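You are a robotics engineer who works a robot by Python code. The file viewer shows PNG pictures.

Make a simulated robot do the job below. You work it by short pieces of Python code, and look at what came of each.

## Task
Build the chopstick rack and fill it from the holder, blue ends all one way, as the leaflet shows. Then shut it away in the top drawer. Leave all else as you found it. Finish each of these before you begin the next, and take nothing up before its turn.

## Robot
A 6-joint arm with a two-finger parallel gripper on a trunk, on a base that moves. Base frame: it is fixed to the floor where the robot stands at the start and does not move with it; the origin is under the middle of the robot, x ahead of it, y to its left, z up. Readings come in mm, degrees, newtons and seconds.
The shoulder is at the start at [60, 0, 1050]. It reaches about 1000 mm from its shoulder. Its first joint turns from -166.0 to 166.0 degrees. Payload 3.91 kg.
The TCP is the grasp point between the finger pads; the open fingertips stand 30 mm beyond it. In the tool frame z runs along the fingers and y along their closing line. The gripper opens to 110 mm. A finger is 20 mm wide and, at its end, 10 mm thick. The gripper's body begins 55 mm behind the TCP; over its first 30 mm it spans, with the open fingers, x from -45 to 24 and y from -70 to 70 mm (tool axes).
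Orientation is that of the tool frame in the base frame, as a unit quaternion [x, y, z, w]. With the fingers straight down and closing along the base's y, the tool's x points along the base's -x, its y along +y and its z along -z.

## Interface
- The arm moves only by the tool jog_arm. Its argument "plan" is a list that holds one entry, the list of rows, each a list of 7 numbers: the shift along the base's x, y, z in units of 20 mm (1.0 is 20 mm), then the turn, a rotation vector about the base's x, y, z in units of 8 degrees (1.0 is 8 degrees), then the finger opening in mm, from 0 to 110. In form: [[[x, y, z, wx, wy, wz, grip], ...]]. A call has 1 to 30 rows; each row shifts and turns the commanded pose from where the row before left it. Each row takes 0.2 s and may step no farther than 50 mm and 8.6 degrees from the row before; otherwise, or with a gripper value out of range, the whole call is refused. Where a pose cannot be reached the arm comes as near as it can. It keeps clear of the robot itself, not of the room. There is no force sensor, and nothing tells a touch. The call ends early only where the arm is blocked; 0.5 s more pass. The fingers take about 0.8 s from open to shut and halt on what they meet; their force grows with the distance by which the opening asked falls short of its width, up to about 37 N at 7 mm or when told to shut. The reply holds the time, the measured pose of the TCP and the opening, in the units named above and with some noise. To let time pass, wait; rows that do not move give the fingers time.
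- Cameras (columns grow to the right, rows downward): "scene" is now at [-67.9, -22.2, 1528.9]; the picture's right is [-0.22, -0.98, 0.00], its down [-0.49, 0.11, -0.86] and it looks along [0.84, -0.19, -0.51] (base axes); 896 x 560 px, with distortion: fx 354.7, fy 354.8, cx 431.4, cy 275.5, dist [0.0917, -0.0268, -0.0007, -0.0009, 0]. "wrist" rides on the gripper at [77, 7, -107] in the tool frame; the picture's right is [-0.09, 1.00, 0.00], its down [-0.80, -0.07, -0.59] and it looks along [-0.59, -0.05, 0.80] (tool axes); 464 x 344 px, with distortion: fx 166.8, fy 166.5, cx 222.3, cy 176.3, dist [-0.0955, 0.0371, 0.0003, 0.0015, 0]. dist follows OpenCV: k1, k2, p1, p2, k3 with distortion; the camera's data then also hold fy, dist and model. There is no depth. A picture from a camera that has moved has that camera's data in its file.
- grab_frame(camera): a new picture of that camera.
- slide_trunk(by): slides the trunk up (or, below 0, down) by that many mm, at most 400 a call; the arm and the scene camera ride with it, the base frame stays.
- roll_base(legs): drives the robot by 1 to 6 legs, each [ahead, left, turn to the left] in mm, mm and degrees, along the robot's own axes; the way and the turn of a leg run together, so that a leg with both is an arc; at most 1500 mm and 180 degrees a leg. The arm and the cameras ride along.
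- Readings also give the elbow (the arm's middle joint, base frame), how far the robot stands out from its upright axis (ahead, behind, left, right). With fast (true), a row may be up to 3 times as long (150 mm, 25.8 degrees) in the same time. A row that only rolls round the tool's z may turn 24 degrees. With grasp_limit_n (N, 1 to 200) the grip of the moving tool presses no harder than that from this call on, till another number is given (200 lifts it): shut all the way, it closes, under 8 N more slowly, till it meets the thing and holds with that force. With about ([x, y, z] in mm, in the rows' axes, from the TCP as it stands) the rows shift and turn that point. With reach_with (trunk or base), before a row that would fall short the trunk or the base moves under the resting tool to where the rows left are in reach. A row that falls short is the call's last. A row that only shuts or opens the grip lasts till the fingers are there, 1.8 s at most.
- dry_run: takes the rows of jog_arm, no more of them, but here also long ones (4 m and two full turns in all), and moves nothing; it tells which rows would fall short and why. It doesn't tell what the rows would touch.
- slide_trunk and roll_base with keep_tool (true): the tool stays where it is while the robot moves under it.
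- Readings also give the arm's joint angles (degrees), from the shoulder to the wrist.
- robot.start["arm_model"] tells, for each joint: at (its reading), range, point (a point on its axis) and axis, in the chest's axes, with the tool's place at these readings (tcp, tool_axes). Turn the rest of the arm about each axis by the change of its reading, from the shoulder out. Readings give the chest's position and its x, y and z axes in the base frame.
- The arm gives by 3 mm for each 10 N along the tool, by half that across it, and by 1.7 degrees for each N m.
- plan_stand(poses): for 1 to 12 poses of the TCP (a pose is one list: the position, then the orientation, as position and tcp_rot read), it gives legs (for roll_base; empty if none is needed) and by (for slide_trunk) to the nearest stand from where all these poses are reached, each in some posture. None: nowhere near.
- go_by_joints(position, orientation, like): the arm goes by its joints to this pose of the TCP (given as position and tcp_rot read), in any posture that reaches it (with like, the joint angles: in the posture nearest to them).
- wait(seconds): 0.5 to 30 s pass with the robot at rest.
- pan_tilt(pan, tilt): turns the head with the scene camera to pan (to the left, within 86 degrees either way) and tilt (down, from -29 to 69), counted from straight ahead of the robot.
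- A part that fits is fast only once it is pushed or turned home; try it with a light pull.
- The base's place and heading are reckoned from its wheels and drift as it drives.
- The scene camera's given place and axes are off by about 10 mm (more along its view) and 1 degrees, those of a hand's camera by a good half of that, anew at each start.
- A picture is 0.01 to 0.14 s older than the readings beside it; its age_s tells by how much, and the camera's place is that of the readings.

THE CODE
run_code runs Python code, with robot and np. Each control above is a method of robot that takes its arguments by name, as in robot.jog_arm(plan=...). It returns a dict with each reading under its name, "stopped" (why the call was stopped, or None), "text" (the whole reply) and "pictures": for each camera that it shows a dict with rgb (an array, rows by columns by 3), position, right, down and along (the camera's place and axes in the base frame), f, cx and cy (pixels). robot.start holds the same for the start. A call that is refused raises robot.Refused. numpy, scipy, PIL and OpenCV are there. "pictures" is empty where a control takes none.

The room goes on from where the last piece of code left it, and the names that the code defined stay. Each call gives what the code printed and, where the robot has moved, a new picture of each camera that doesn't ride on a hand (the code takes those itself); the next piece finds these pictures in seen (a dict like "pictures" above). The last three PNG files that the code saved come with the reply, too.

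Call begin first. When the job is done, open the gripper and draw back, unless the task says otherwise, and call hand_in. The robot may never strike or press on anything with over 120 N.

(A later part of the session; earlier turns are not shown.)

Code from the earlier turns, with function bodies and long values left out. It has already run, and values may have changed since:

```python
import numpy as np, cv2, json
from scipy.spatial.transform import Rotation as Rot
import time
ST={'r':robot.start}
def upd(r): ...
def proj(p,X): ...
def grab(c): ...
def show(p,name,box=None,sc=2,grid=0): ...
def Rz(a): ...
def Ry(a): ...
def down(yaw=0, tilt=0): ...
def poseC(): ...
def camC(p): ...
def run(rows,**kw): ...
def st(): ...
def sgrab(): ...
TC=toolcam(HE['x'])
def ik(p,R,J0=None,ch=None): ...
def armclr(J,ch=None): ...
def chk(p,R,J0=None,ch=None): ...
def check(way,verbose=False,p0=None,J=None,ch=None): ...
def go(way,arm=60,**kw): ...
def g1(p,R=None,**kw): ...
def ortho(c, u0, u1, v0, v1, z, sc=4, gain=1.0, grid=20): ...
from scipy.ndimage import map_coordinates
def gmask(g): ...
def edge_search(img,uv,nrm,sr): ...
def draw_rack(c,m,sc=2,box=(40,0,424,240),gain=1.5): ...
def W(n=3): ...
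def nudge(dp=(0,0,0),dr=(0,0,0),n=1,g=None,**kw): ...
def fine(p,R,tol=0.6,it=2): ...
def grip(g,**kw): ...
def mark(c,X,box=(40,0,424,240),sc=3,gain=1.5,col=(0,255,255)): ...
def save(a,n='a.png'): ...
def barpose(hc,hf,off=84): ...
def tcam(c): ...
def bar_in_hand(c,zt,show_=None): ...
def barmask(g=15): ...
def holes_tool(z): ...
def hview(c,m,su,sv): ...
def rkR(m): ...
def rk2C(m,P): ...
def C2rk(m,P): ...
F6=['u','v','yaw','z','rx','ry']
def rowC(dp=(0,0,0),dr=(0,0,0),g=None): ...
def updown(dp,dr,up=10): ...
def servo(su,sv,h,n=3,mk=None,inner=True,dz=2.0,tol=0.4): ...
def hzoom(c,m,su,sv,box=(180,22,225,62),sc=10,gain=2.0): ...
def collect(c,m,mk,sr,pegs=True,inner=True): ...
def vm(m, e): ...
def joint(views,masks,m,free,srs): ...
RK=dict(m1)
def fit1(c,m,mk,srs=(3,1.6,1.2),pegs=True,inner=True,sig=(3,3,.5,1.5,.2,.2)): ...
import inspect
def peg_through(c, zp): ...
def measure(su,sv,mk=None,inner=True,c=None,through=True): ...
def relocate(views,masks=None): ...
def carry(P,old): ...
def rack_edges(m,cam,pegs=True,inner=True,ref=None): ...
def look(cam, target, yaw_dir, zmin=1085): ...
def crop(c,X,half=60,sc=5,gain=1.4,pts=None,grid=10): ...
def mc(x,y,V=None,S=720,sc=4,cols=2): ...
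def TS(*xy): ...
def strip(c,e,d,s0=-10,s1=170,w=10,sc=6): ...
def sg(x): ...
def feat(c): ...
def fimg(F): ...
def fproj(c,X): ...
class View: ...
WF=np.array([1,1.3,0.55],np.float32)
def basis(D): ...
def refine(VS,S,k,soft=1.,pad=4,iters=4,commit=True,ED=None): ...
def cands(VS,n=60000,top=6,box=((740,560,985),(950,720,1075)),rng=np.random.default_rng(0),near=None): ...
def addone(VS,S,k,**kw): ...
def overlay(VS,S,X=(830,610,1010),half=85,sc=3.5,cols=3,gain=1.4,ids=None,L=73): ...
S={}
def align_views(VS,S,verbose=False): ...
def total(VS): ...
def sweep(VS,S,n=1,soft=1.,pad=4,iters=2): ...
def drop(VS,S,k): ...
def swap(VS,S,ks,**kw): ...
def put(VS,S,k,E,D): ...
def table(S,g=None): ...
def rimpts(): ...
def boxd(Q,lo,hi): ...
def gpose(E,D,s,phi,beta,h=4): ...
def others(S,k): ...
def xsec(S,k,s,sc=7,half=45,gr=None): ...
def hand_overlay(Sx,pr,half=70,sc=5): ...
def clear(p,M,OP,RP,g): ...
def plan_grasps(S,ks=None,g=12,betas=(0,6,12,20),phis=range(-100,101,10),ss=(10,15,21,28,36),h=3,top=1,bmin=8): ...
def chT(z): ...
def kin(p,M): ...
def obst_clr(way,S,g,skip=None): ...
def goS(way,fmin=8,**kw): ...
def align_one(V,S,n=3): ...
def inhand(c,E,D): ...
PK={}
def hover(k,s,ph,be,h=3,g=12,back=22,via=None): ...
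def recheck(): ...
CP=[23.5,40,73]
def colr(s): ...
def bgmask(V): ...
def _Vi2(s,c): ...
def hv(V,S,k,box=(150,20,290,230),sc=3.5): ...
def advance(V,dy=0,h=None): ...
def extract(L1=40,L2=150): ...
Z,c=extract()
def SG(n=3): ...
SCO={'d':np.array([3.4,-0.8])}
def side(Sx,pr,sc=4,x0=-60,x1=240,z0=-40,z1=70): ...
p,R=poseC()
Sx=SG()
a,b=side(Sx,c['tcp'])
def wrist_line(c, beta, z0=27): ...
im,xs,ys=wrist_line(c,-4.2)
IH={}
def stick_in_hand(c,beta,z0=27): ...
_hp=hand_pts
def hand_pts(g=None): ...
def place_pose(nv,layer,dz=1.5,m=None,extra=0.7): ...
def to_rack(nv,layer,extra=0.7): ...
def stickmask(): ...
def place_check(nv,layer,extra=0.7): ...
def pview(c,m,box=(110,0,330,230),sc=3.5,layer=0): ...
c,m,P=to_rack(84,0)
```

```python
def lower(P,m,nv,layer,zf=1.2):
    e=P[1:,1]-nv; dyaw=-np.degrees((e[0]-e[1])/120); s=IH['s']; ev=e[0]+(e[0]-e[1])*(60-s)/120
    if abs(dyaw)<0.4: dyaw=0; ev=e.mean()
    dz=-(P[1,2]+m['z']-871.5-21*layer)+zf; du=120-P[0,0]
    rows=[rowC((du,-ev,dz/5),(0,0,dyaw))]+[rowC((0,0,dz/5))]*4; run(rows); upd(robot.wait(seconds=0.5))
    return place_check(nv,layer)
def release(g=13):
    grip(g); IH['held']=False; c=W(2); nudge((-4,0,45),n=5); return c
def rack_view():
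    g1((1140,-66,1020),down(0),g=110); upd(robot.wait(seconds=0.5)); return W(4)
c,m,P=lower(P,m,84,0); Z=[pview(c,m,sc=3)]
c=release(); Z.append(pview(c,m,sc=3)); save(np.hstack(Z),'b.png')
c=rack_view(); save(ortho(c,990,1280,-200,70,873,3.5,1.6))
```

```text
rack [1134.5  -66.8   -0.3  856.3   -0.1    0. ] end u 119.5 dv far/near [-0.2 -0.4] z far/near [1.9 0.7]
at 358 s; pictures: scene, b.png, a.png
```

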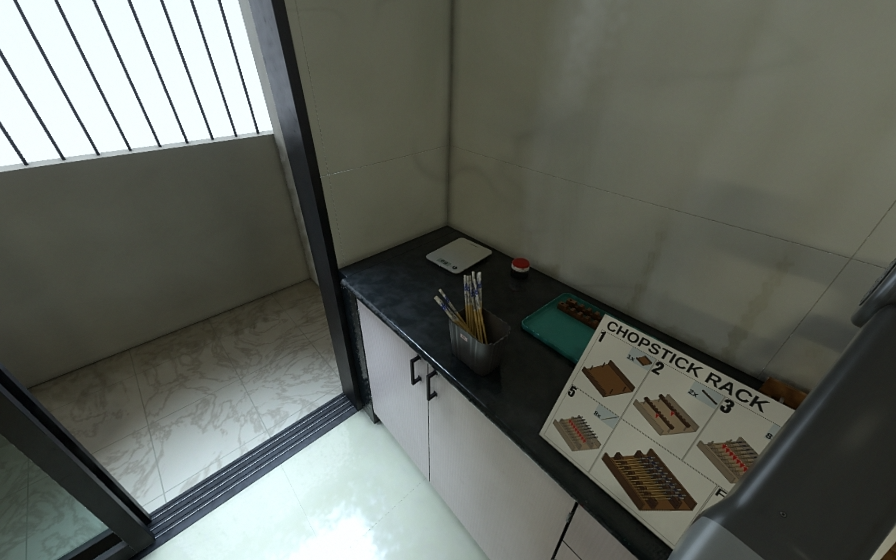

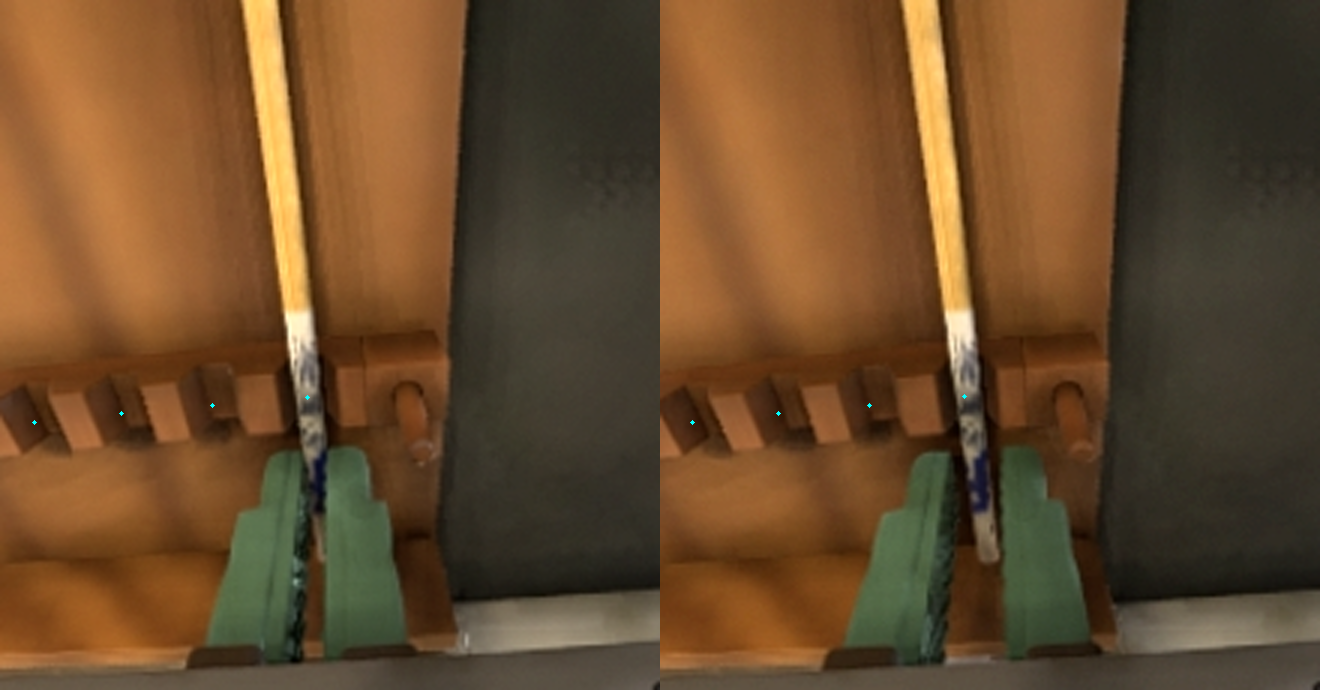

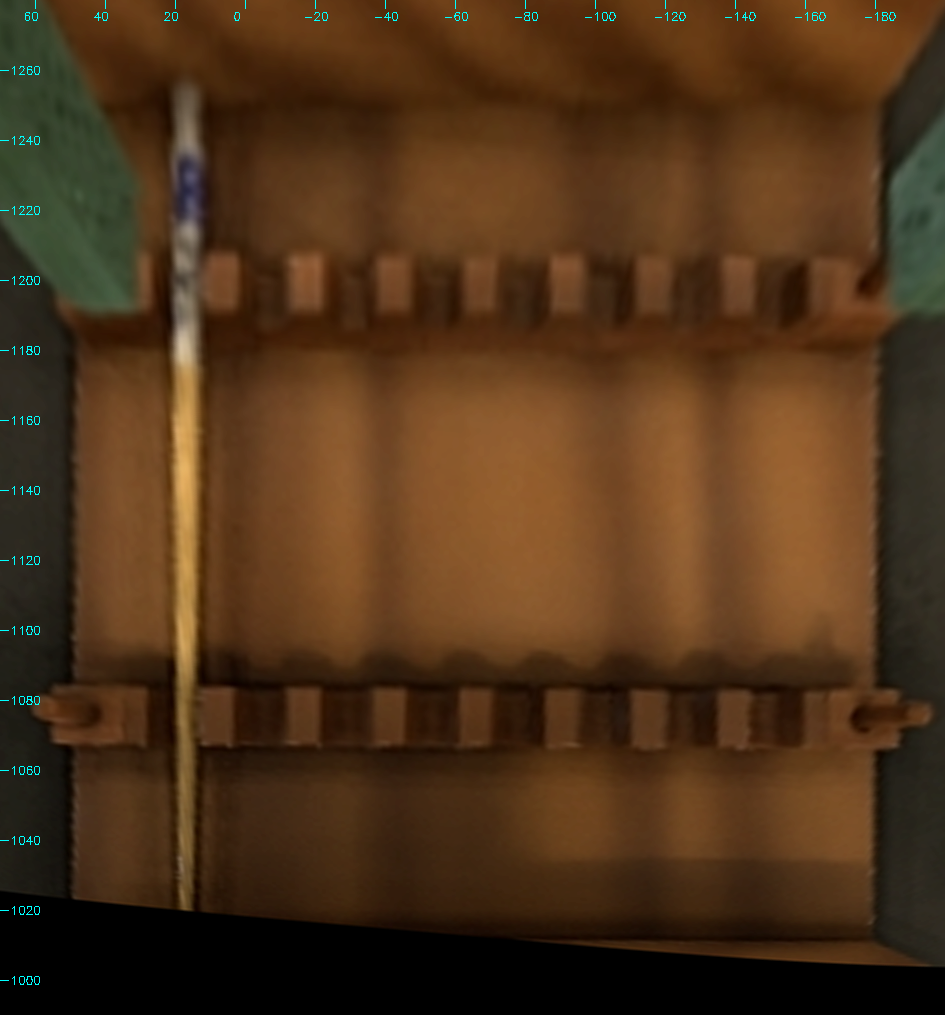

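```python
def rack_view():
    g1((1115,-66,1040),down(0),g=110); upd(robot.wait(seconds=0.5)); return W(4)
c=rack_view(); save(ortho(c,990,1280,-200,70,873,2.5,1.8),'b.png')
S.pop(1)
VIEWS=[((900,600,1115),down(-100)),((835,640,1110),down(-75)),((835,620,1115),down(-30,-10)),((850,620,1115),down(0)),((800,620,1115),down(60,20)),((830,660,1110),down(90))]
def to_holder(): go([((1080,60,1200),down(0)),((950,450,1210),down(-50))],g=110)
def snap(views):
    L=[]
    for p,R in views:
        g1(p,R,g=110); upd(robot.wait(seconds=0.5)); L.append(W(4))
    return L
def track(L,S,coarse=True):
    VS=[View(c) for c in L]
    for V in VS:
        for k in S: V.set(k,*S[k])
    old=dict(S); align_views(VS,S)
    if coarse: sweep(VS,S,2,soft=2.5,pad=9,iters=3)
    align_views(VS,S); sweep(VS,S,2); align_views(VS,S); g=sweep(VS,S,2)
    print('moved',{k:round(float(np.linalg.norm(S[k][0]-old[k][0])),1) for k in S}); print('gain',{k:round(g[k][0]) for k in S})
    return VS,g
to_holder(); SV=snap(VIEWS); t0=time.time(); VS,g=track(SV,S); print(time.time()-t0)
save(overlay(VS,S,sc=3.2))
```

```text
moved {0: 1.1, 2: 0.6, 3: 2.0, 4: 1.6, 5: 1.2, 6: 0.6, 7: 0.4, 8: 0.8, 9: 0.6, 10: 0.9, 11: 1.0, 12: 4.4, 13: 6.4, 14: 0.7, 15: 2.3}
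gain {0: 848, 2: 893, 3: 474, 4: 1189, 5: 276, 6: 1117, 7: 1119, 8: 383, 9: 766, 10: 419, 11: 145, 12: 457, 13: 120, 14: 527, 15: 104}
7.935795783996582
at 376 s; pictures: scene, b.png, a.png
```

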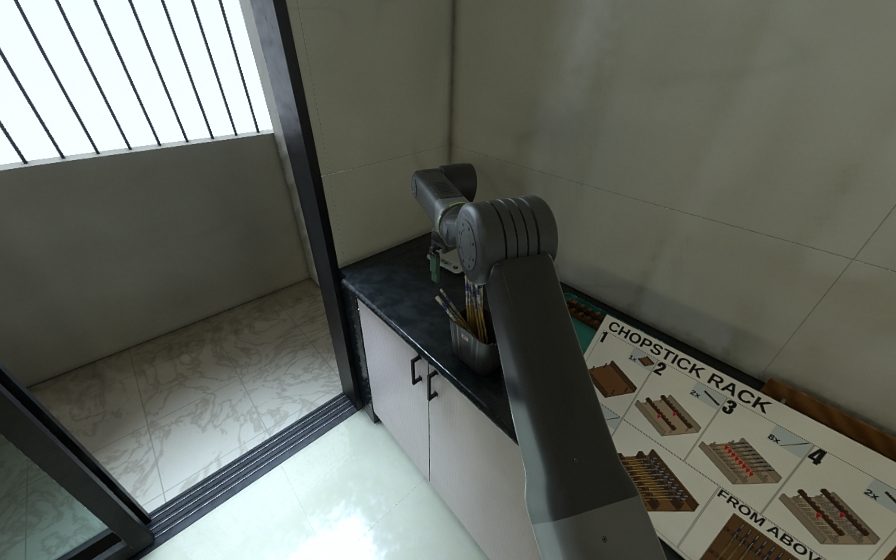

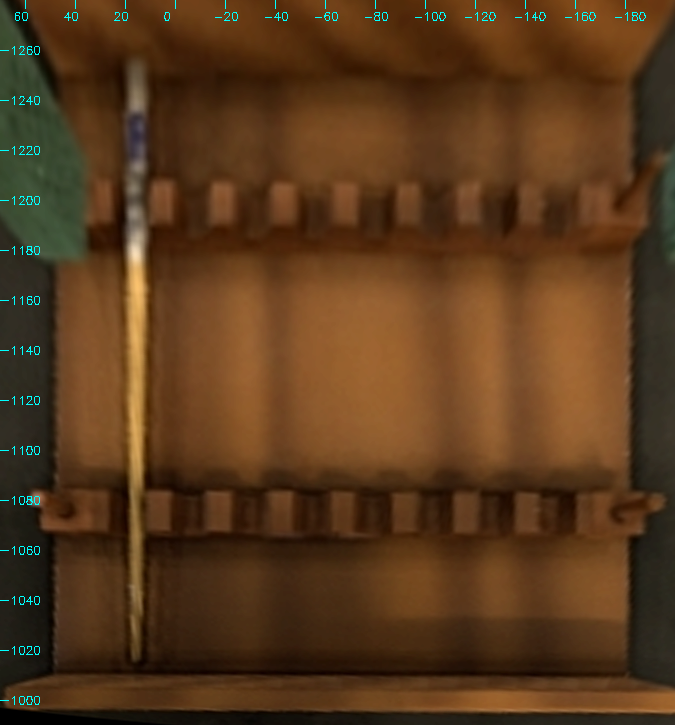

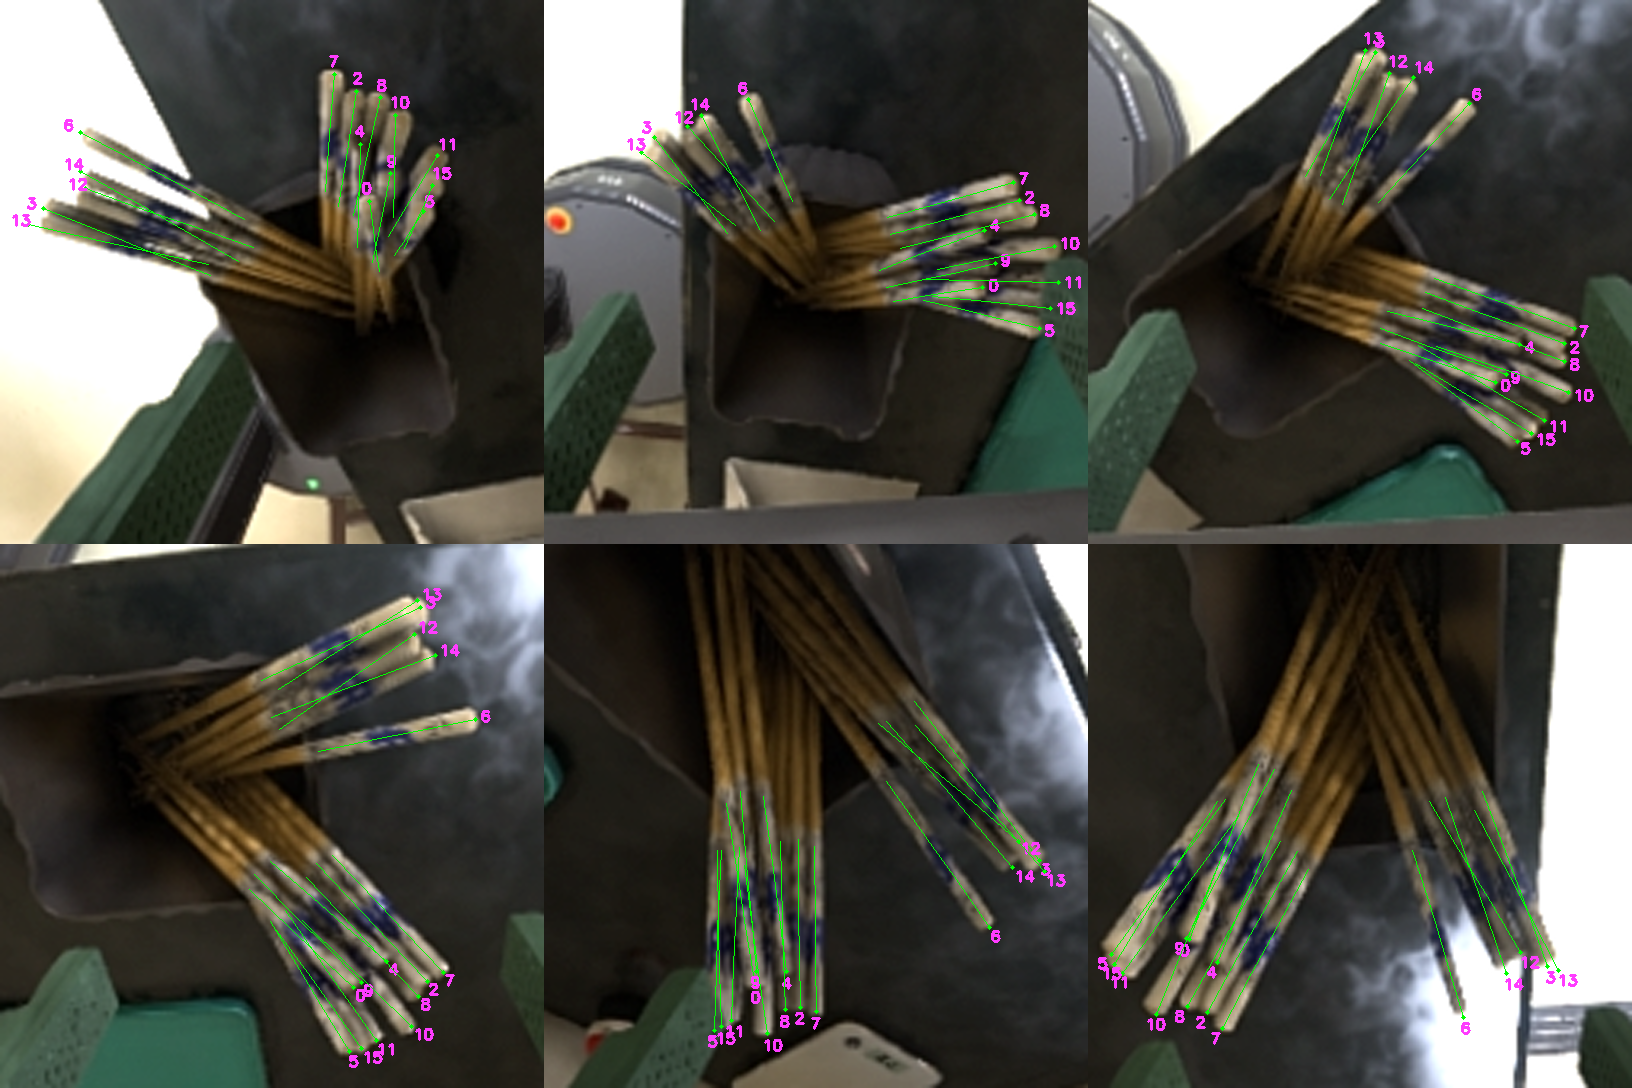

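```python
src=inspect.getsource(refine) if False else None
TIP0=np.array([822,510,860.]); TSIG=np.array([22,18,1.6])
def refine(VS,S,k,soft=1.,pad=4,iters=4,commit=True,ED=None):
    E,D=ED or S[k]; e1,e2=basis(D); pre=[]
    for V in VS:
        ix=V.pix(E,D,pad); ix=ix[V.w[ix]>0]
        if len(ix)<10: continue
        A,C,T=V.layers(ix,k); t=V.rend(E,D,ix)[2]; fr=T<t[None]
        Cf,Tf=V.comp(A*fr,C); Cb,_=V.comp(A*~fr,C); pre.append((V,ix,Cf+Tf[:,None]*Cb-V.F[ix],Tf,Cb))
    oth=[(S[j][0]+np.arange(3,150,6)[:,None]*S[j][1]) for j in S if j!=k]; oth=np.vstack(oth) if oth else np.zeros((0,3))
    def par(x):
        Dn=D+(e1*x[3]+e2*x[4])/70; Dn/=np.linalg.norm(Dn); return E+D*30+e1*x[0]+e2*x[1]+D*x[2]-Dn*30,Dn
    def res(x):
        En,Dn=par(x); r=[]
        for V,ix,r0,Tf,Cb in pre:
            a,c,_=V.rend(En,Dn,ix,soft); r.append(((r0+(Tf*a)[:,None]*(c-Cb))*WF).ravel())
        r.append((En+Dn*240-TIP0)/TSIG)
        q=oth-En; s_=np.clip(q@Dn,3,150); dd=np.linalg.norm(q-s_[:,None]*Dn,axis=1); r.append(np.maximum(6.4-s_*0.008-dd,0)*1.5)
        return np.concatenate(r)
    x=np.zeros(5); r=res(x); lam=1e-2
    for it in range(iters):
        Jm=np.stack([(res(x+np.eye(5)[i]*0.15)-r)/0.15 for i in range(5)],1); H=Jm.T@Jm; g=Jm.T@r; ok=False
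        for tr in range(4):
            dx=-np.linalg.solve(H+lam*np.diag(np.diag(H))+1e-3*np.eye(5),g); dx*=min(1,4/(np.abs(dx).max()+1e-9))
            for f_ in((2.,1.) if tr==0 else (1.,)):
                r2=res(x+dx*f_)
                if r2@r2<r@r: x=x+dx*f_;r=r2;ok=True;break
            if ok: break
            lam=lam*10+0.1
        if not ok or np.abs(dx).max()<0.05: break
    gain=sum(((r0*WF)**2).sum() for V,ix,r0,Tf,Cb in pre)-r@r
    ED=par(x)
    if commit:
        S[k]=ED
        for V in VS: V.set(k,*ED)
    return ED,gain,np.abs(x).max()
def total2(VS,S):
    t=total(VS)+sum((((E+D*240-TIP0)/TSIG)**2).sum() for E,D in S.values()); ks=list(S)
    for i in ks:
        E,D=S[i]
        for j in ks:
            if j<=i: continue
            q=S[j][0]+np.arange(3,150,6)[:,None]*S[j][1]-E; s_=np.clip(q@D,3,150); dd=np.linalg.norm(q-s_[:,None]*D,axis=1); t+=((np.maximum(6.4-s_*0.008-dd,0)*1.5)**2).sum()
    return t
def todir(E,Q):
    # direction from E through Q's azimuth with the tip on the holder's floor
    h=(Q-E)[:2]; h/=np.linalg.norm(h); sz=np.clip((E[2]-TIP0[2])/240,0,0.99); return np.r_[h*np.sqrt(1-sz*sz),-sz]
def untangle(VS,S,ks=None):
    ks=list(ks or S); t=total2(VS,S)
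    for i in ks:
        for j in ks:
            if j<=i: continue
            A=S[i][0]+np.arange(0,100,5)[:,None]*S[i][1]; B=S[j][0]+np.arange(0,100,5)[:,None]*S[j][1]
            if np.linalg.norm(A[:,None]-B[None],axis=2).min()>9.5: continue
            keep=dict(S); (Ei,Di),(Ej,Dj)=S[i],S[j]
            put(VS,S,i,Ei,todir(Ei,Ej+Dj*85)); put(VS,S,j,Ej,todir(Ej,Ei+Di*85))
            for it in range(3):
                for k in(i,j): refine(VS,S,k,iters=2)
            t2=total2(VS,S)
            if t2<t-3: print('untangled',i,j,round(t-t2)); t=t2
            else:
                for k in(i,j): put(VS,S,k,*keep[k])
t0=time.time(); sweep(VS,S,2); untangle(VS,S); g=sweep(VS,S,3); table(S,g); print(time.time()-t0)
save(overlay([VS[i] for i in(1,3,5)],S,sc=3.2))
PG=plan_grasps(S,top=1)
for a in PG[:6]:
    p,M=gpose(*S[a[1]],*a[2:5],3); print(a,'z',M[:,2].round(2),kin(p,M))
```

```text
untangled 11 15 15
untangled 12 14 154
0 [ 884.9  634.6 1045.6] az 66 el 51 tip [822. 496. 860.] 835
2 [ 890.1  663.7 1036.7] az 52 el 45 tip [784. 531. 867.] 861
3 [ 769.6  660.3 1026.8] az 107 el 43 tip [822. 492. 864.] 467
4 [ 884.3  648.3 1028.8] az 60 el 44 tip [797. 499. 863.] 1174
5 [ 901.9  631.5 1061.6] az 52 el 58 tip [823. 531. 859.] 550
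6 [ 799.5  677.6 1029.6] az 106 el 46 tip [845. 516. 858.] 1107
7 [ 885.7  669.6 1038.1] az 52 el 47 tip [786. 541. 862.] 1110
8 [ 896.   660.  1037.8] az 52 el 46 tip [795. 529. 864.] 366
9 [ 890.8  637.8 1032.6] az 57 el 45 tip [798. 497. 862.] 758
10 [ 900.9  655.7 1050.9] az 64 el 52 tip [835. 522. 863.] 392
11 [ 907.8  642.5 1048.2] az 56 el 51 tip [825. 518. 861.] 139
12 [ 776.9  661.9 1018.9] az 114 el 40 tip [851. 495. 864.] 657
13 [ 768.   658.8 1037.4] az 116 el 47 tip [840. 513. 861.] 139
14 [ 781.7  666.8 1014.2] az 114 el 40 tip [857. 498. 861.] 498
15 [ 906.8  637.2 1054.8] az 47 el 54 tip [812. 535. 860.] 95
13.379212856292725
(1.8, 5, 15, -30, 0, 1.3, 44) z [ 0.06  0.88 -0.46] [(1120, [-44, 50, 69, 82, 38, -86], 0), (970, [-46, 38, 64, 62, 41, -59], 0), (820, [-47, 32, 51, 46, 51, -37], 0)]
(1.16, 6, 15, 10, 6, 0.2, 32) z [-0.04  0.79 -0.61] [(1120, [-55, 50, 70, 66, 33, -96], 0), (970, [-57, 38, 65, 47, 41, -72], 0), (820, [-58, 32, 52, 35, 55, -54], 0)]
(0.48, 13, 15, 0, 0, -0.2, 34) z [-0.32  0.66 -0.68] [(1120, [-54, 51, 64, 54, 54, -92], 0), (970, [-55, 41, 57, 46, 64, -76], 0), (820, [-55, 36, 41, 41, 79, -61], 0)]
(-1.48, 0, 36, 30, 6, -1.7, 19) z [ 0.76  0.46 -0.47] [(1120, [-59, 52, 93, -133, 34, 131], 0), (970, [-62, 38, 90, -104, 27, 100], 0), (820, [-67, 29, 77, -65, 34, 57], 0)]
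(-1.94, 7, 15, 90, 0, 0.4, 8) z [ 0.79 -0.61 -0.  ] [(1120, [-75, 100, 2, -85, 110, 61], 4), (970, [-74, 90, 2, -89, 111, 49], 1), (820, [-74, 79, 2, -94, 107, 38], 19)]
(-5.58, 3, 36, 100, 6, -3.5, 69) z [0.95 0.25 0.2 ] [(1120, [-78, 74, 85, -120, 91, 113], 0), (970, [-78, 56, 90, -120, 85, 103], 0), (820, [-78, 42, 87, -117, 76, 87], 0)]
at 376 s; pictures: a.png
```

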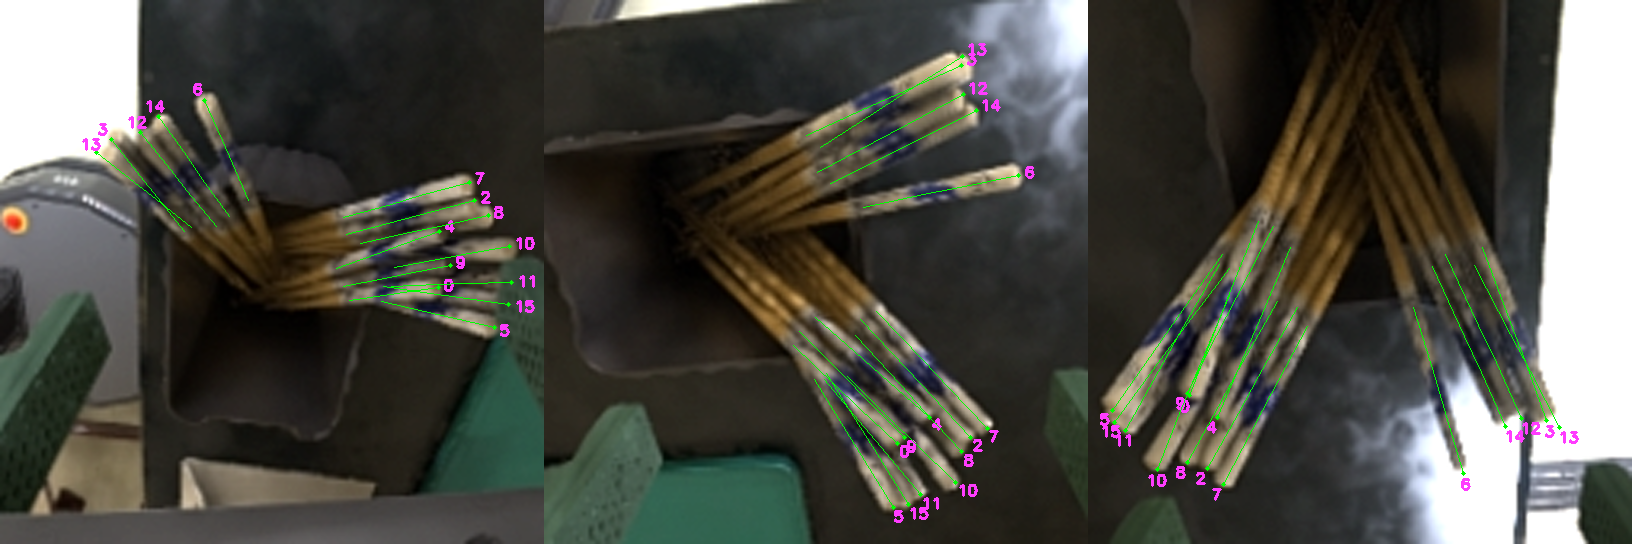

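```python
def lateral(V,S,k,rng_=3.0):
    c=V.c; y=c['tcp'][1].apply([0,1,0]); o0=np.array(c['position']); ds=np.arange(-rng_,rng_+.01,0.5); cost=[]
    for j in S: V.set(j,*S[j])
    ix=V.pix(*S[k],12)
    for d in ds:
        V.o=o0+y*d; V.c=dict(c,position=V.o)
        for j in S: V.set(j,*S[j])
        A,C,T=V.layers(ix); cost.append((((V.comp(A,C)[0]-V.F[ix])*WF)**2*V.w[ix,None]).sum())
    cost=np.array(cost); i=int(np.clip(cost.argmin(),1,len(ds)-2)); d=ds[i]+0.25*(cost[i-1]-cost[i+1])/max(cost[i-1]-2*cost[i]+cost[i+1],1e-6); d=float(np.clip(d,-rng_,rng_))
    V.o=o0+y*d; V.c=dict(c,position=V.o,tcp=(c['tcp'][0]+y*d,c['tcp'][1]))
    for j in S: V.set(j,*S[j])
    return d
def recheck():
    V=View(W(4)); d=lateral(V,S,PK['k']); PK['V']=V; ih=inhand(V.c,*S[PK['k']]); print('lat',round(d,2),{k:float(v) for k,v in ih.items()},'J',ST['r']['joint angles'])
    return V
def approach(k,s,ph,be,h=3,g=12,via=None,dy=0):
    V=hover(k,s,ph,be,h,g,back=16,via=via); a=hv(V,S,k); V2=advance(V,dy=dy)
    p,M=gpose(*S[k],s,ph,be,h); x=cv2.resize(xsec(S,k,s,gr=(p,M,g)),(490,490)); x=np.vstack([x,np.zeros((245,490,3),np.uint8)])
    save(np.hstack([a,hv(V2,S,k),x])); return V2
V2=approach(6,15,10,6,h=3.5)
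```

```text
lat 0.08 {'s': 14.1, 'y': -0.88, 'z': 42.3, 'yaw': -0.0, 'beta': -5.9} J [-54.9, 48.4, 0.0, 71.2, 65.5, 33.3, -96.5]
lat -2.08 {'s': 15.2, 'y': 2.32, 'z': 26.5, 'yaw': -0.1, 'beta': -5.8} J [-55.5, 50.2, 0.0, 69.4, 65.3, 32.9, -95.9]
at 382 s; pictures: scene, a.png
```

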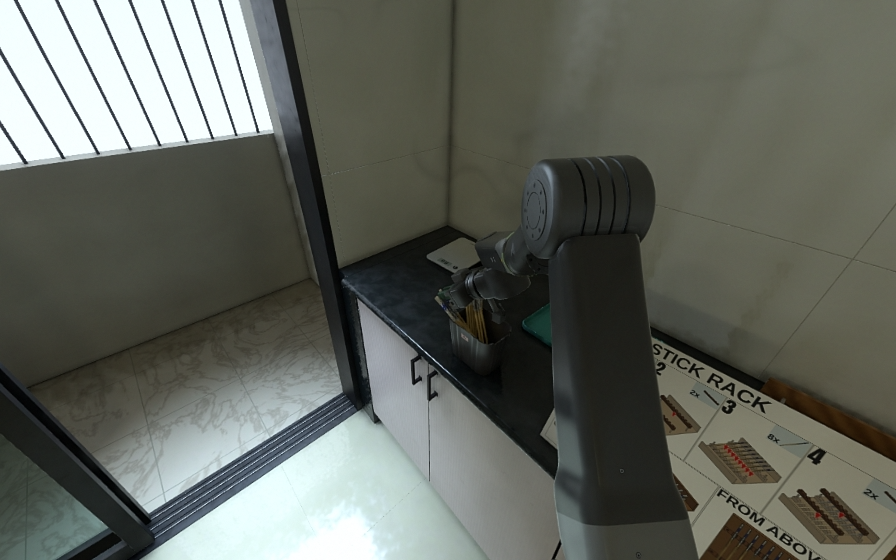

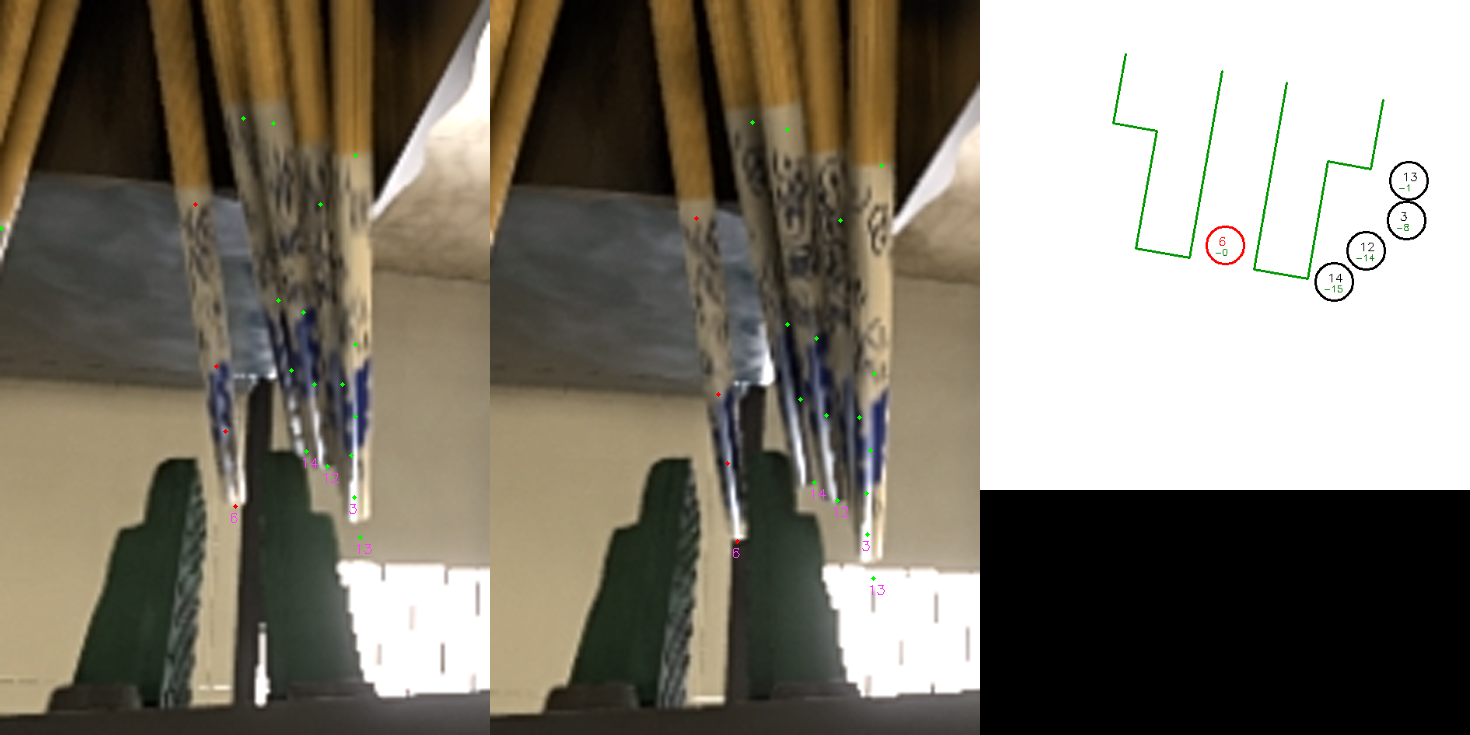

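```python
def take(lift=(20,-30,90),L2=150):
    w=grip(0,grasp_limit_n=22); print('grip',w)
    if not 4.8<w<7.5: save(mark(W(3),[],box=(150,20,290,230),sc=3.5)); raise Exception('odd grip')
    Z,c=extract(L2=L2); p,R=poseC(); g1(p+np.array(lift),R,step=20); upd(robot.wait(seconds=0.5))
    return Z
def gauge(Z=None):
    c=W(3); Sx=SG(); a,b=side(Sx,c['tcp']); print('side fit (score,z,beta)',b,'planned',-PK['be'])
    be=(b[2]-PK['be'])/2 if abs(b[2]+PK['be'])<3 else b[2]
    IH.update(stick_in_hand(c,be,30-PK['h'])); IH['held']=True; print({k:float(v) for k,v in IH.items()},'grip',ST['r']['grip_width'])
    Z=(Z or [])+[mark(c,[],box=(130,0,310,230),sc=3)]; top=np.hstack([cv2.resize(z,(400,511)) for z in Z]); top=np.pad(top,((0,0),(0,1200-top.shape[1]),(0,0)))
    save(np.vstack([top,a]))
Z=take(); gauge(Z)
```

```text
grip 5.2
(array([247., 137., 427., 185.]), np.float64(0.0))
grip 5.2
grip 5.2
side fit (score,z,beta) [ 6.8 31.5 -6. ] planned -6
{'s': 12.5, 'psi': 0.29, 'beta': -6.0, 'z': 26.5, 'warm': 0.31, 'bg': 0.0, 'held': 1.0} grip 5.2
at 391 s; pictures: scene, a.png
```

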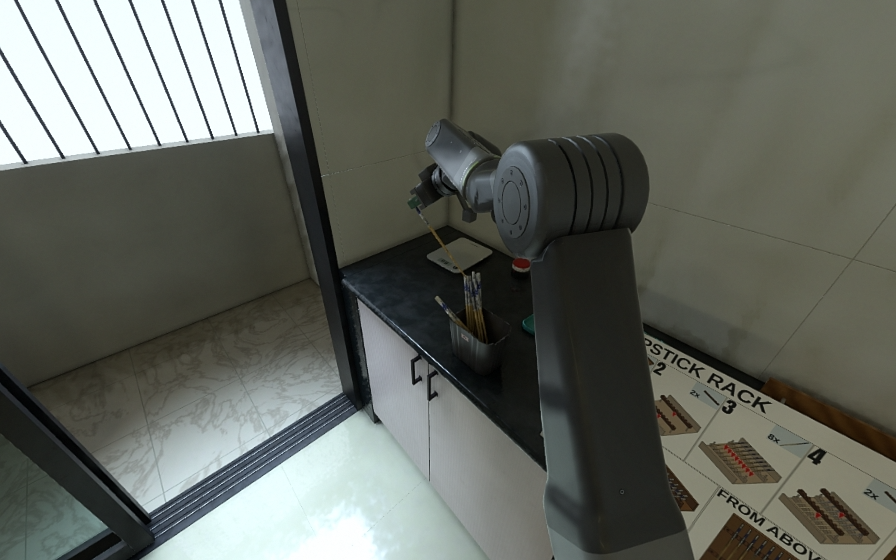

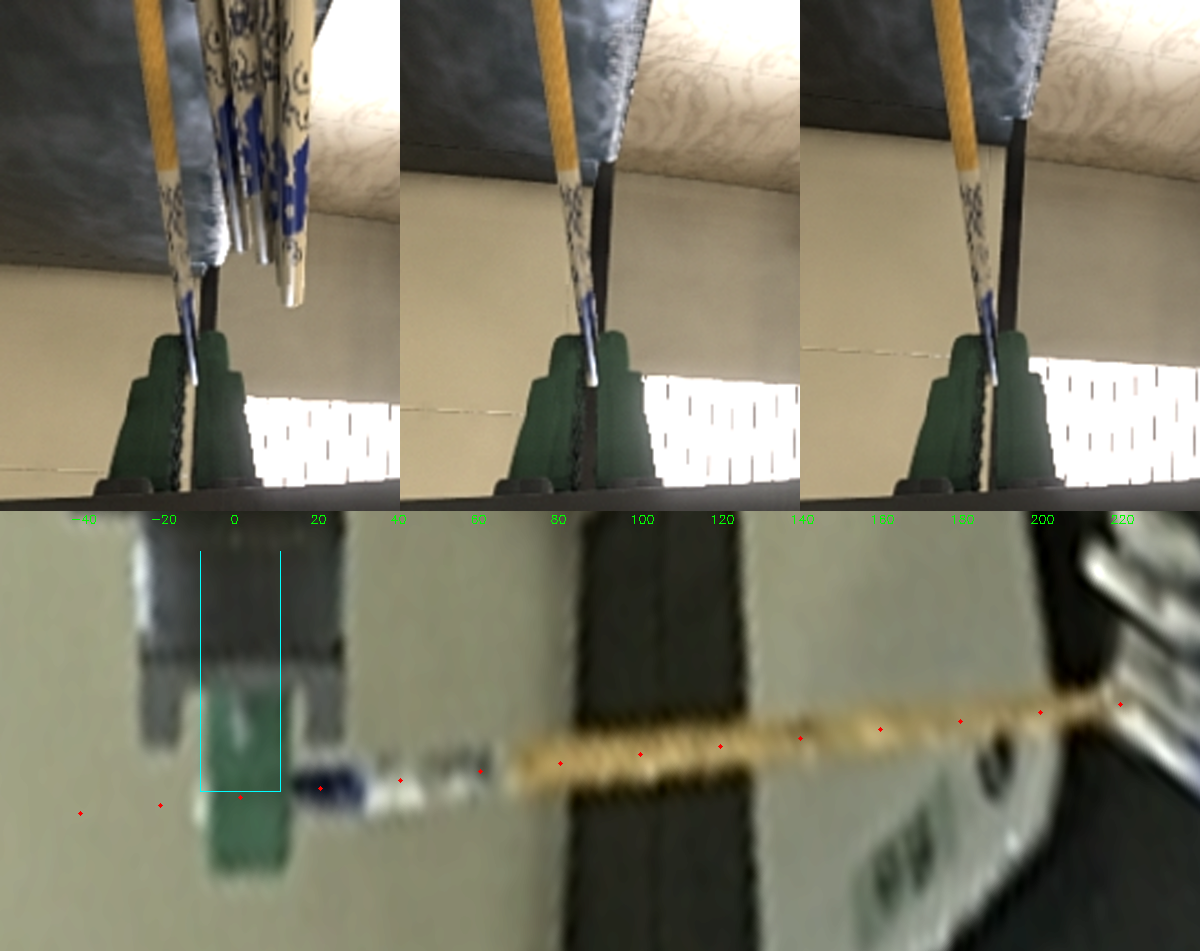

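```python
FREE={0:[60,36,12,-12,-36,-60,-84],1:[84,60,36,12,-12,-36,-60,-84]}
def choose(layer,need=67):
    o={}
    for nv in FREE[layer]:
        J,e=ik(*place_pose(nv,layer),[5,70,0,40,0,60,0]); o[nv]=round(armclr(J)) if e<1 else 0
    print('arm room',o); ok=[nv for nv in o if o[nv]>=need]
    return min(ok) if ok else None
def lay(nv,layer):
    S.pop(PK['k'],None)
    c,m,P=to_rack(nv,layer)
    if np.abs(P[1:,1]-nv).max()>4.5 or abs(P[0,0]-120)>5: save(pview(c,m,layer=layer)); raise Exception('off at hover')
    c,m,P=lower(P,m,nv,layer); Z=[pview(c,m,sc=2.5,layer=layer)]
    if np.abs(P[1:,1]-nv).max()>2.8: save(Z[0]); raise Exception('off when down')
    c=release(); Z.append(pview(c,m,sc=2.5,layer=layer)); FREE[layer].remove(nv)
    c=rack_view(); o=ortho(c,1000,1275,-200,70,873+21*layer,575/275+1e-4,1.7); save(np.hstack(Z+[o[:575]]),'b.png'); return c
def survey(ids=None,show=(1,3,5)):
    global SV,VS
    to_holder(); SV=snap(VIEWS); VS,g=track(SV,S); untangle(VS,S); g=sweep(VS,S,2); table(S,g)
    save(overlay([VS[i] for i in show],S,sc=3.2)); plans()
def plans(n=5,**kw):
    for a in plan_grasps(S,**kw)[:n]:
        p,M=gpose(*S[a[1]],*a[2:5],3); print(a,'z',M[:,2].round(2),kin(p,M))
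nv=choose(0); print(nv); c=lay(nv,0); survey()
```

```text
arm room {60: 73, 36: 71, 12: 69, -12: 65, -36: 60, -60: 54, -84: 45}
12
rack [1135.1  -66.7   -0.2  856.3    0.     0. ] end u 120.7 dv far/near [1.7 1.5] z far/near [21.9 20.6]
rack [1134.7  -67.    -0.3  856.5    0.     0. ] end u 120.3 dv far/near [-0.3 -0.5] z far/near [2.7 1.7]
ERR [ 0.7  4.8 -1. ] 0.4
ERR [ 2.5 -4.2  0.6] 0.3
moved {0: 2.6, 2: 2.4, 3: 1.8, 4: 2.2, 5: 8.0, 7: 2.0, 8: 2.8, 9: 2.4, 10: 2.5, 11: 5.2, 12: 3.1, 13: 1.2, 14: 3.0, 15: 9.2}
gain {0: 823, 2: 853, 3: 468, 4: 1207, 5: 153, 7: 1142, 8: 352, 9: 740, 10: 391, 11: 144, 12: 776, 13: 174, 14: 679, 15: 78}
untangled 11 15 3
0 [ 883.1  636.6 1045. ] az 67 el 51 tip [823. 496. 860.] 795
2 [ 887.9  664.1 1036. ] az 53 el 47 tip [788. 534. 861.] 865
3 [ 768.2  659.3 1026.2] az 109 el 43 tip [824. 492. 863.] 468
4 [ 882.8  649.7 1028.1] az 61 el 44 tip [798. 498. 863.] 1207
5 [ 901.6  637.7 1056.1] az 51 el 54 tip [812. 528. 862.] 268
7 [ 883.9  670.6 1037.8] az 53 el 47 tip [786. 541. 861.] 1139
8 [ 893.8  661.4 1036.7] az 53 el 46 tip [795. 529. 863.] 352
9 [ 889.4  639.6 1032.1] az 57 el 45 tip [797. 497. 863.] 733
10 [ 899.9  657.8 1050. ] az 64 el 51 tip [834. 523. 863.] 392
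11 [ 905.5  646.8 1046.4] az 59 el 51 tip [828. 516. 860.] 140
12 [ 774.8  661.6 1016.6] az 115 el 40 tip [853. 494. 863.] 776
13 [ 767.   658.3 1036.8] az 116 el 47 tip [840. 512. 861.] 173
14 [ 782.1  669.1 1012.4] az 113 el 39 tip [854. 497. 861.] 679
15 [ 901.4  639.6 1045.9] az 57 el 51 tip [820. 513. 859.] 76
(1.01, 0, 15, 30, 0, 0.6, 25) z [ 0.72  0.42 -0.55] [(1120, [-61, 51, 89, -115, 28, 113], 0), (970, [-66, 38, 83, -77, 29, 74], 0), (820, [-69, 32, 66, -48, 43, 40], 0)]
(0.4, 13, 15, 0, 0, -0.3, 35) z [-0.32  0.66 -0.68] [(1120, [-55, 51, 64, 54, 54, -92], 0), (970, [-55, 41, 57, 46, 64, -76], 0), (820, [-56, 36, 41, 41, 79, -61], 0)]
(-1.5, 7, 15, 80, 0, 0.1, 15) z [ 0.86 -0.49 -0.12] [(1120, [-76, 87, 27, -78, 100, 74], 0), (970, [-76, 76, 26, -80, 103, 63], 0), (820, [-75, 77, 2, -86, 105, 38], 2)]
(-1.73, 5, 15, -40, 0, -1.7, 41) z [-0.1   0.89 -0.45] [(1120, [-42, 54, 63, 77, 49, -78], 0), (970, [-44, 43, 58, 64, 53, -58], 0), (820, [-45, 37, 44, 53, 62, -38], 0)]
(-5.54, 3, 36, 100, 6, -3.4, 69) z [0.94 0.27 0.2 ] [(1120, [-77, 73, 86, -121, 91, 114], 0), (970, [-77, 56, 91, -121, 84, 103], 0), (820, [-78, 41, 87, -118, 76, 88], 0)]
at 425 s; pictures: scene, b.png, a.png
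```

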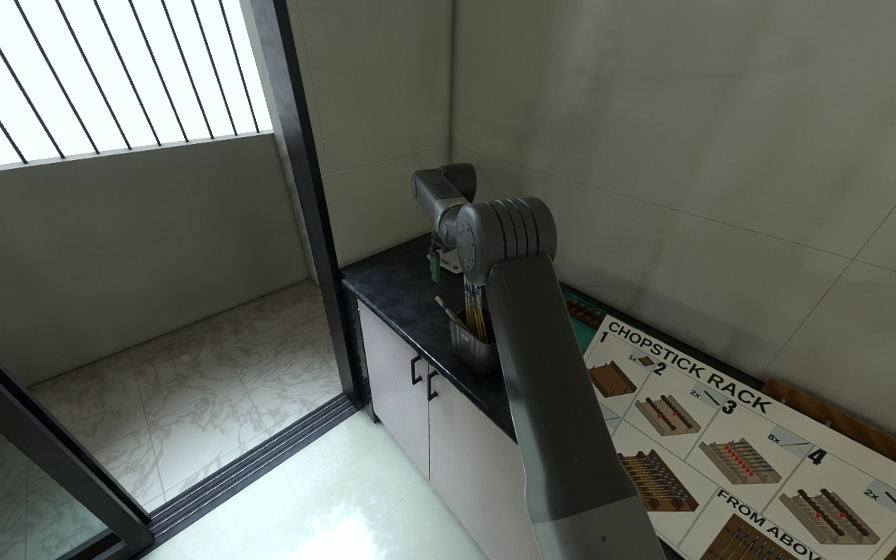

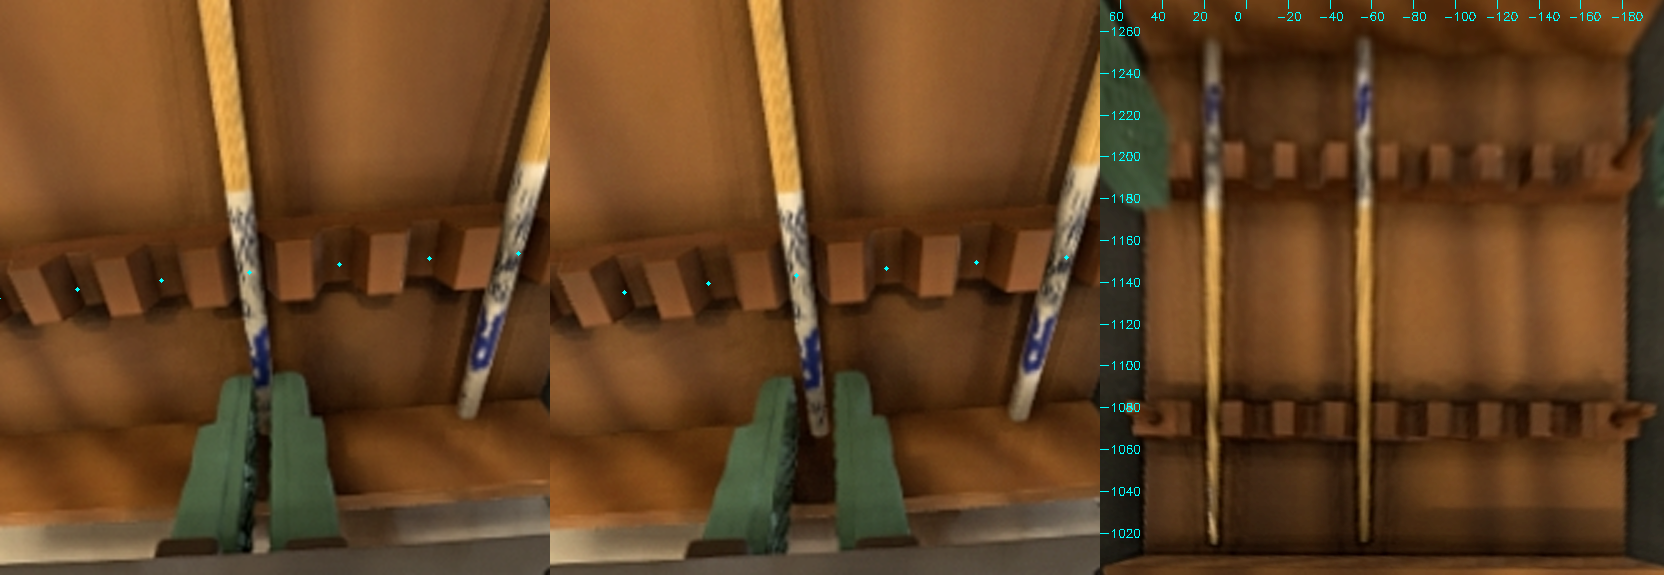

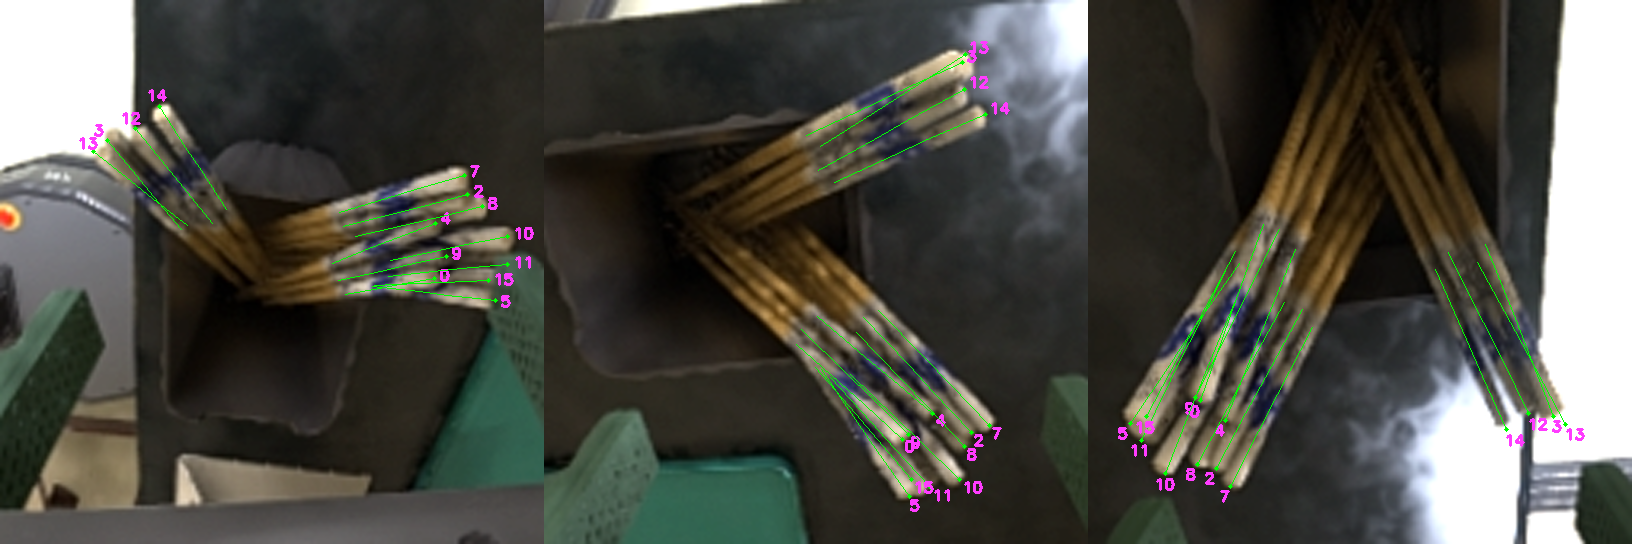

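```python
def peek(k,s,ph,be,back=35,via=None,loc=45):
    global VS
    p,M=gpose(*S[k],s,ph,be,3); R=Rot.from_matrix(M); z=M[:,2]; hi=p-z*60; hi[2]=max(hi[2]+40,1125)
    goS((via or [])+[(hi,R),(p-z*60,R)],g=12); goS([(p-z*back,R)],step=12); upd(robot.wait(seconds=0.5))
    V=View(W(4)); V.w=V.w*1.0
    for j in S: V.set(j,*S[j])
    VS=VS+[V]; ks=[j for j in S if np.linalg.norm(S[j][0]-S[k][0])<loc]
    for it in range(2):
        align_views(VS,S)
        for j in ks: refine(VS,S,j,iters=2)
    untangle(VS,S,ks)
    for it in range(2): g={j:refine(VS,S,j,iters=2)[1:] for j in ks}
    table({j:S[j] for j in ks},g); return V
V=peek(13,15,0,3)
save(np.hstack([hv(V,S,13),np.vstack([cv2.resize(xsec(S,13,15),(490,490)),np.zeros((245,490,3),np.uint8)])]))
plans(8,ks=[13,14],top=4,betas=(0,6,12,18,24))
```

```text
3 [ 768.   659.4 1025.8] az 109 el 42 tip [826. 492. 864.] 688
12 [ 774.9  661.4 1015.3] az 115 el 39 tip [854. 493. 863.] 1078
13 [ 767.   658.1 1035.6] az 117 el 47 tip [841. 511. 861.] 297
14 [ 782.2  669.  1012.5] az 113 el 39 tip [855. 498. 861.] 960
(0.2, 13, 15, 0, 0, -0.5, 34) z [-0.33  0.65 -0.69] [(1120, [-55, 51, 63, 53, 54, -91], 0), (970, [-55, 41, 57, 45, 65, -76], 0), (820, [-56, 37, 41, 41, 79, -61], 0)]
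(-0.06, 13, 15, 10, 0, -0.6, 52) z [-0.17  0.72 -0.68] [(1120, [-56, 48, 70, 57, 41, -95], 0), (970, [-58, 37, 64, 43, 51, -75], 0), (820, [-58, 32, 50, 35, 66, -60], 0)]
(-0.26, 13, 21, 0, 0, -0.9, 33) z [-0.33  0.65 -0.69] [(1120, [-54, 52, 64, 54, 54, -92], 0), (970, [-55, 41, 57, 46, 64, -77], 0), (820, [-55, 36, 42, 41, 79, -62], 0)]
(-0.37, 13, 15, -10, 0, -0.5, 16) z [-0.48  0.56 -0.68] [(1120, [-53, 56, 55, 51, 67, -89], 0), (970, [-54, 46, 48, 47, 78, -75], 0), (820, [-54, 43, 31, 46, 92, -60], 0)]
(-10.82, 14, 15, 0, 6, -10.3, 15) z [-0.28  0.65 -0.71] [(1120, [-55, 54, 62, 52, 50, -88], 0), (970, [-56, 43, 56, 43, 61, -73], 0), (820, [-56, 38, 41, 38, 76, -59], 0)]
(-10.84, 14, 15, 0, 12, -10.3, 13) z [-0.3   0.72 -0.63] [(1120, [-53, 55, 63, 61, 51, -97], 0), (970, [-54, 43, 58, 51, 60, -80], 0), (820, [-54, 37, 45, 45, 72, -63], 0)]
(-10.98, 14, 21, 0, 12, -10.5, 14) z [-0.3   0.72 -0.63] [(1120, [-52, 55, 63, 61, 51, -98], 0), (970, [-53, 43, 59, 52, 60, -81], 0), (820, [-54, 37, 46, 45, 72, -64], 0)]
(-11.0, 14, 21, 0, 6, -10.5, 15) z [-0.28  0.65 -0.71] [(1120, [-55, 54, 62, 52, 50, -89], 0), (970, [-55, 43, 57, 44, 61, -74], 0), (820, [-56, 38, 42, 38, 76, -60], 0)]
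at 429 s; pictures: scene, a.png
```

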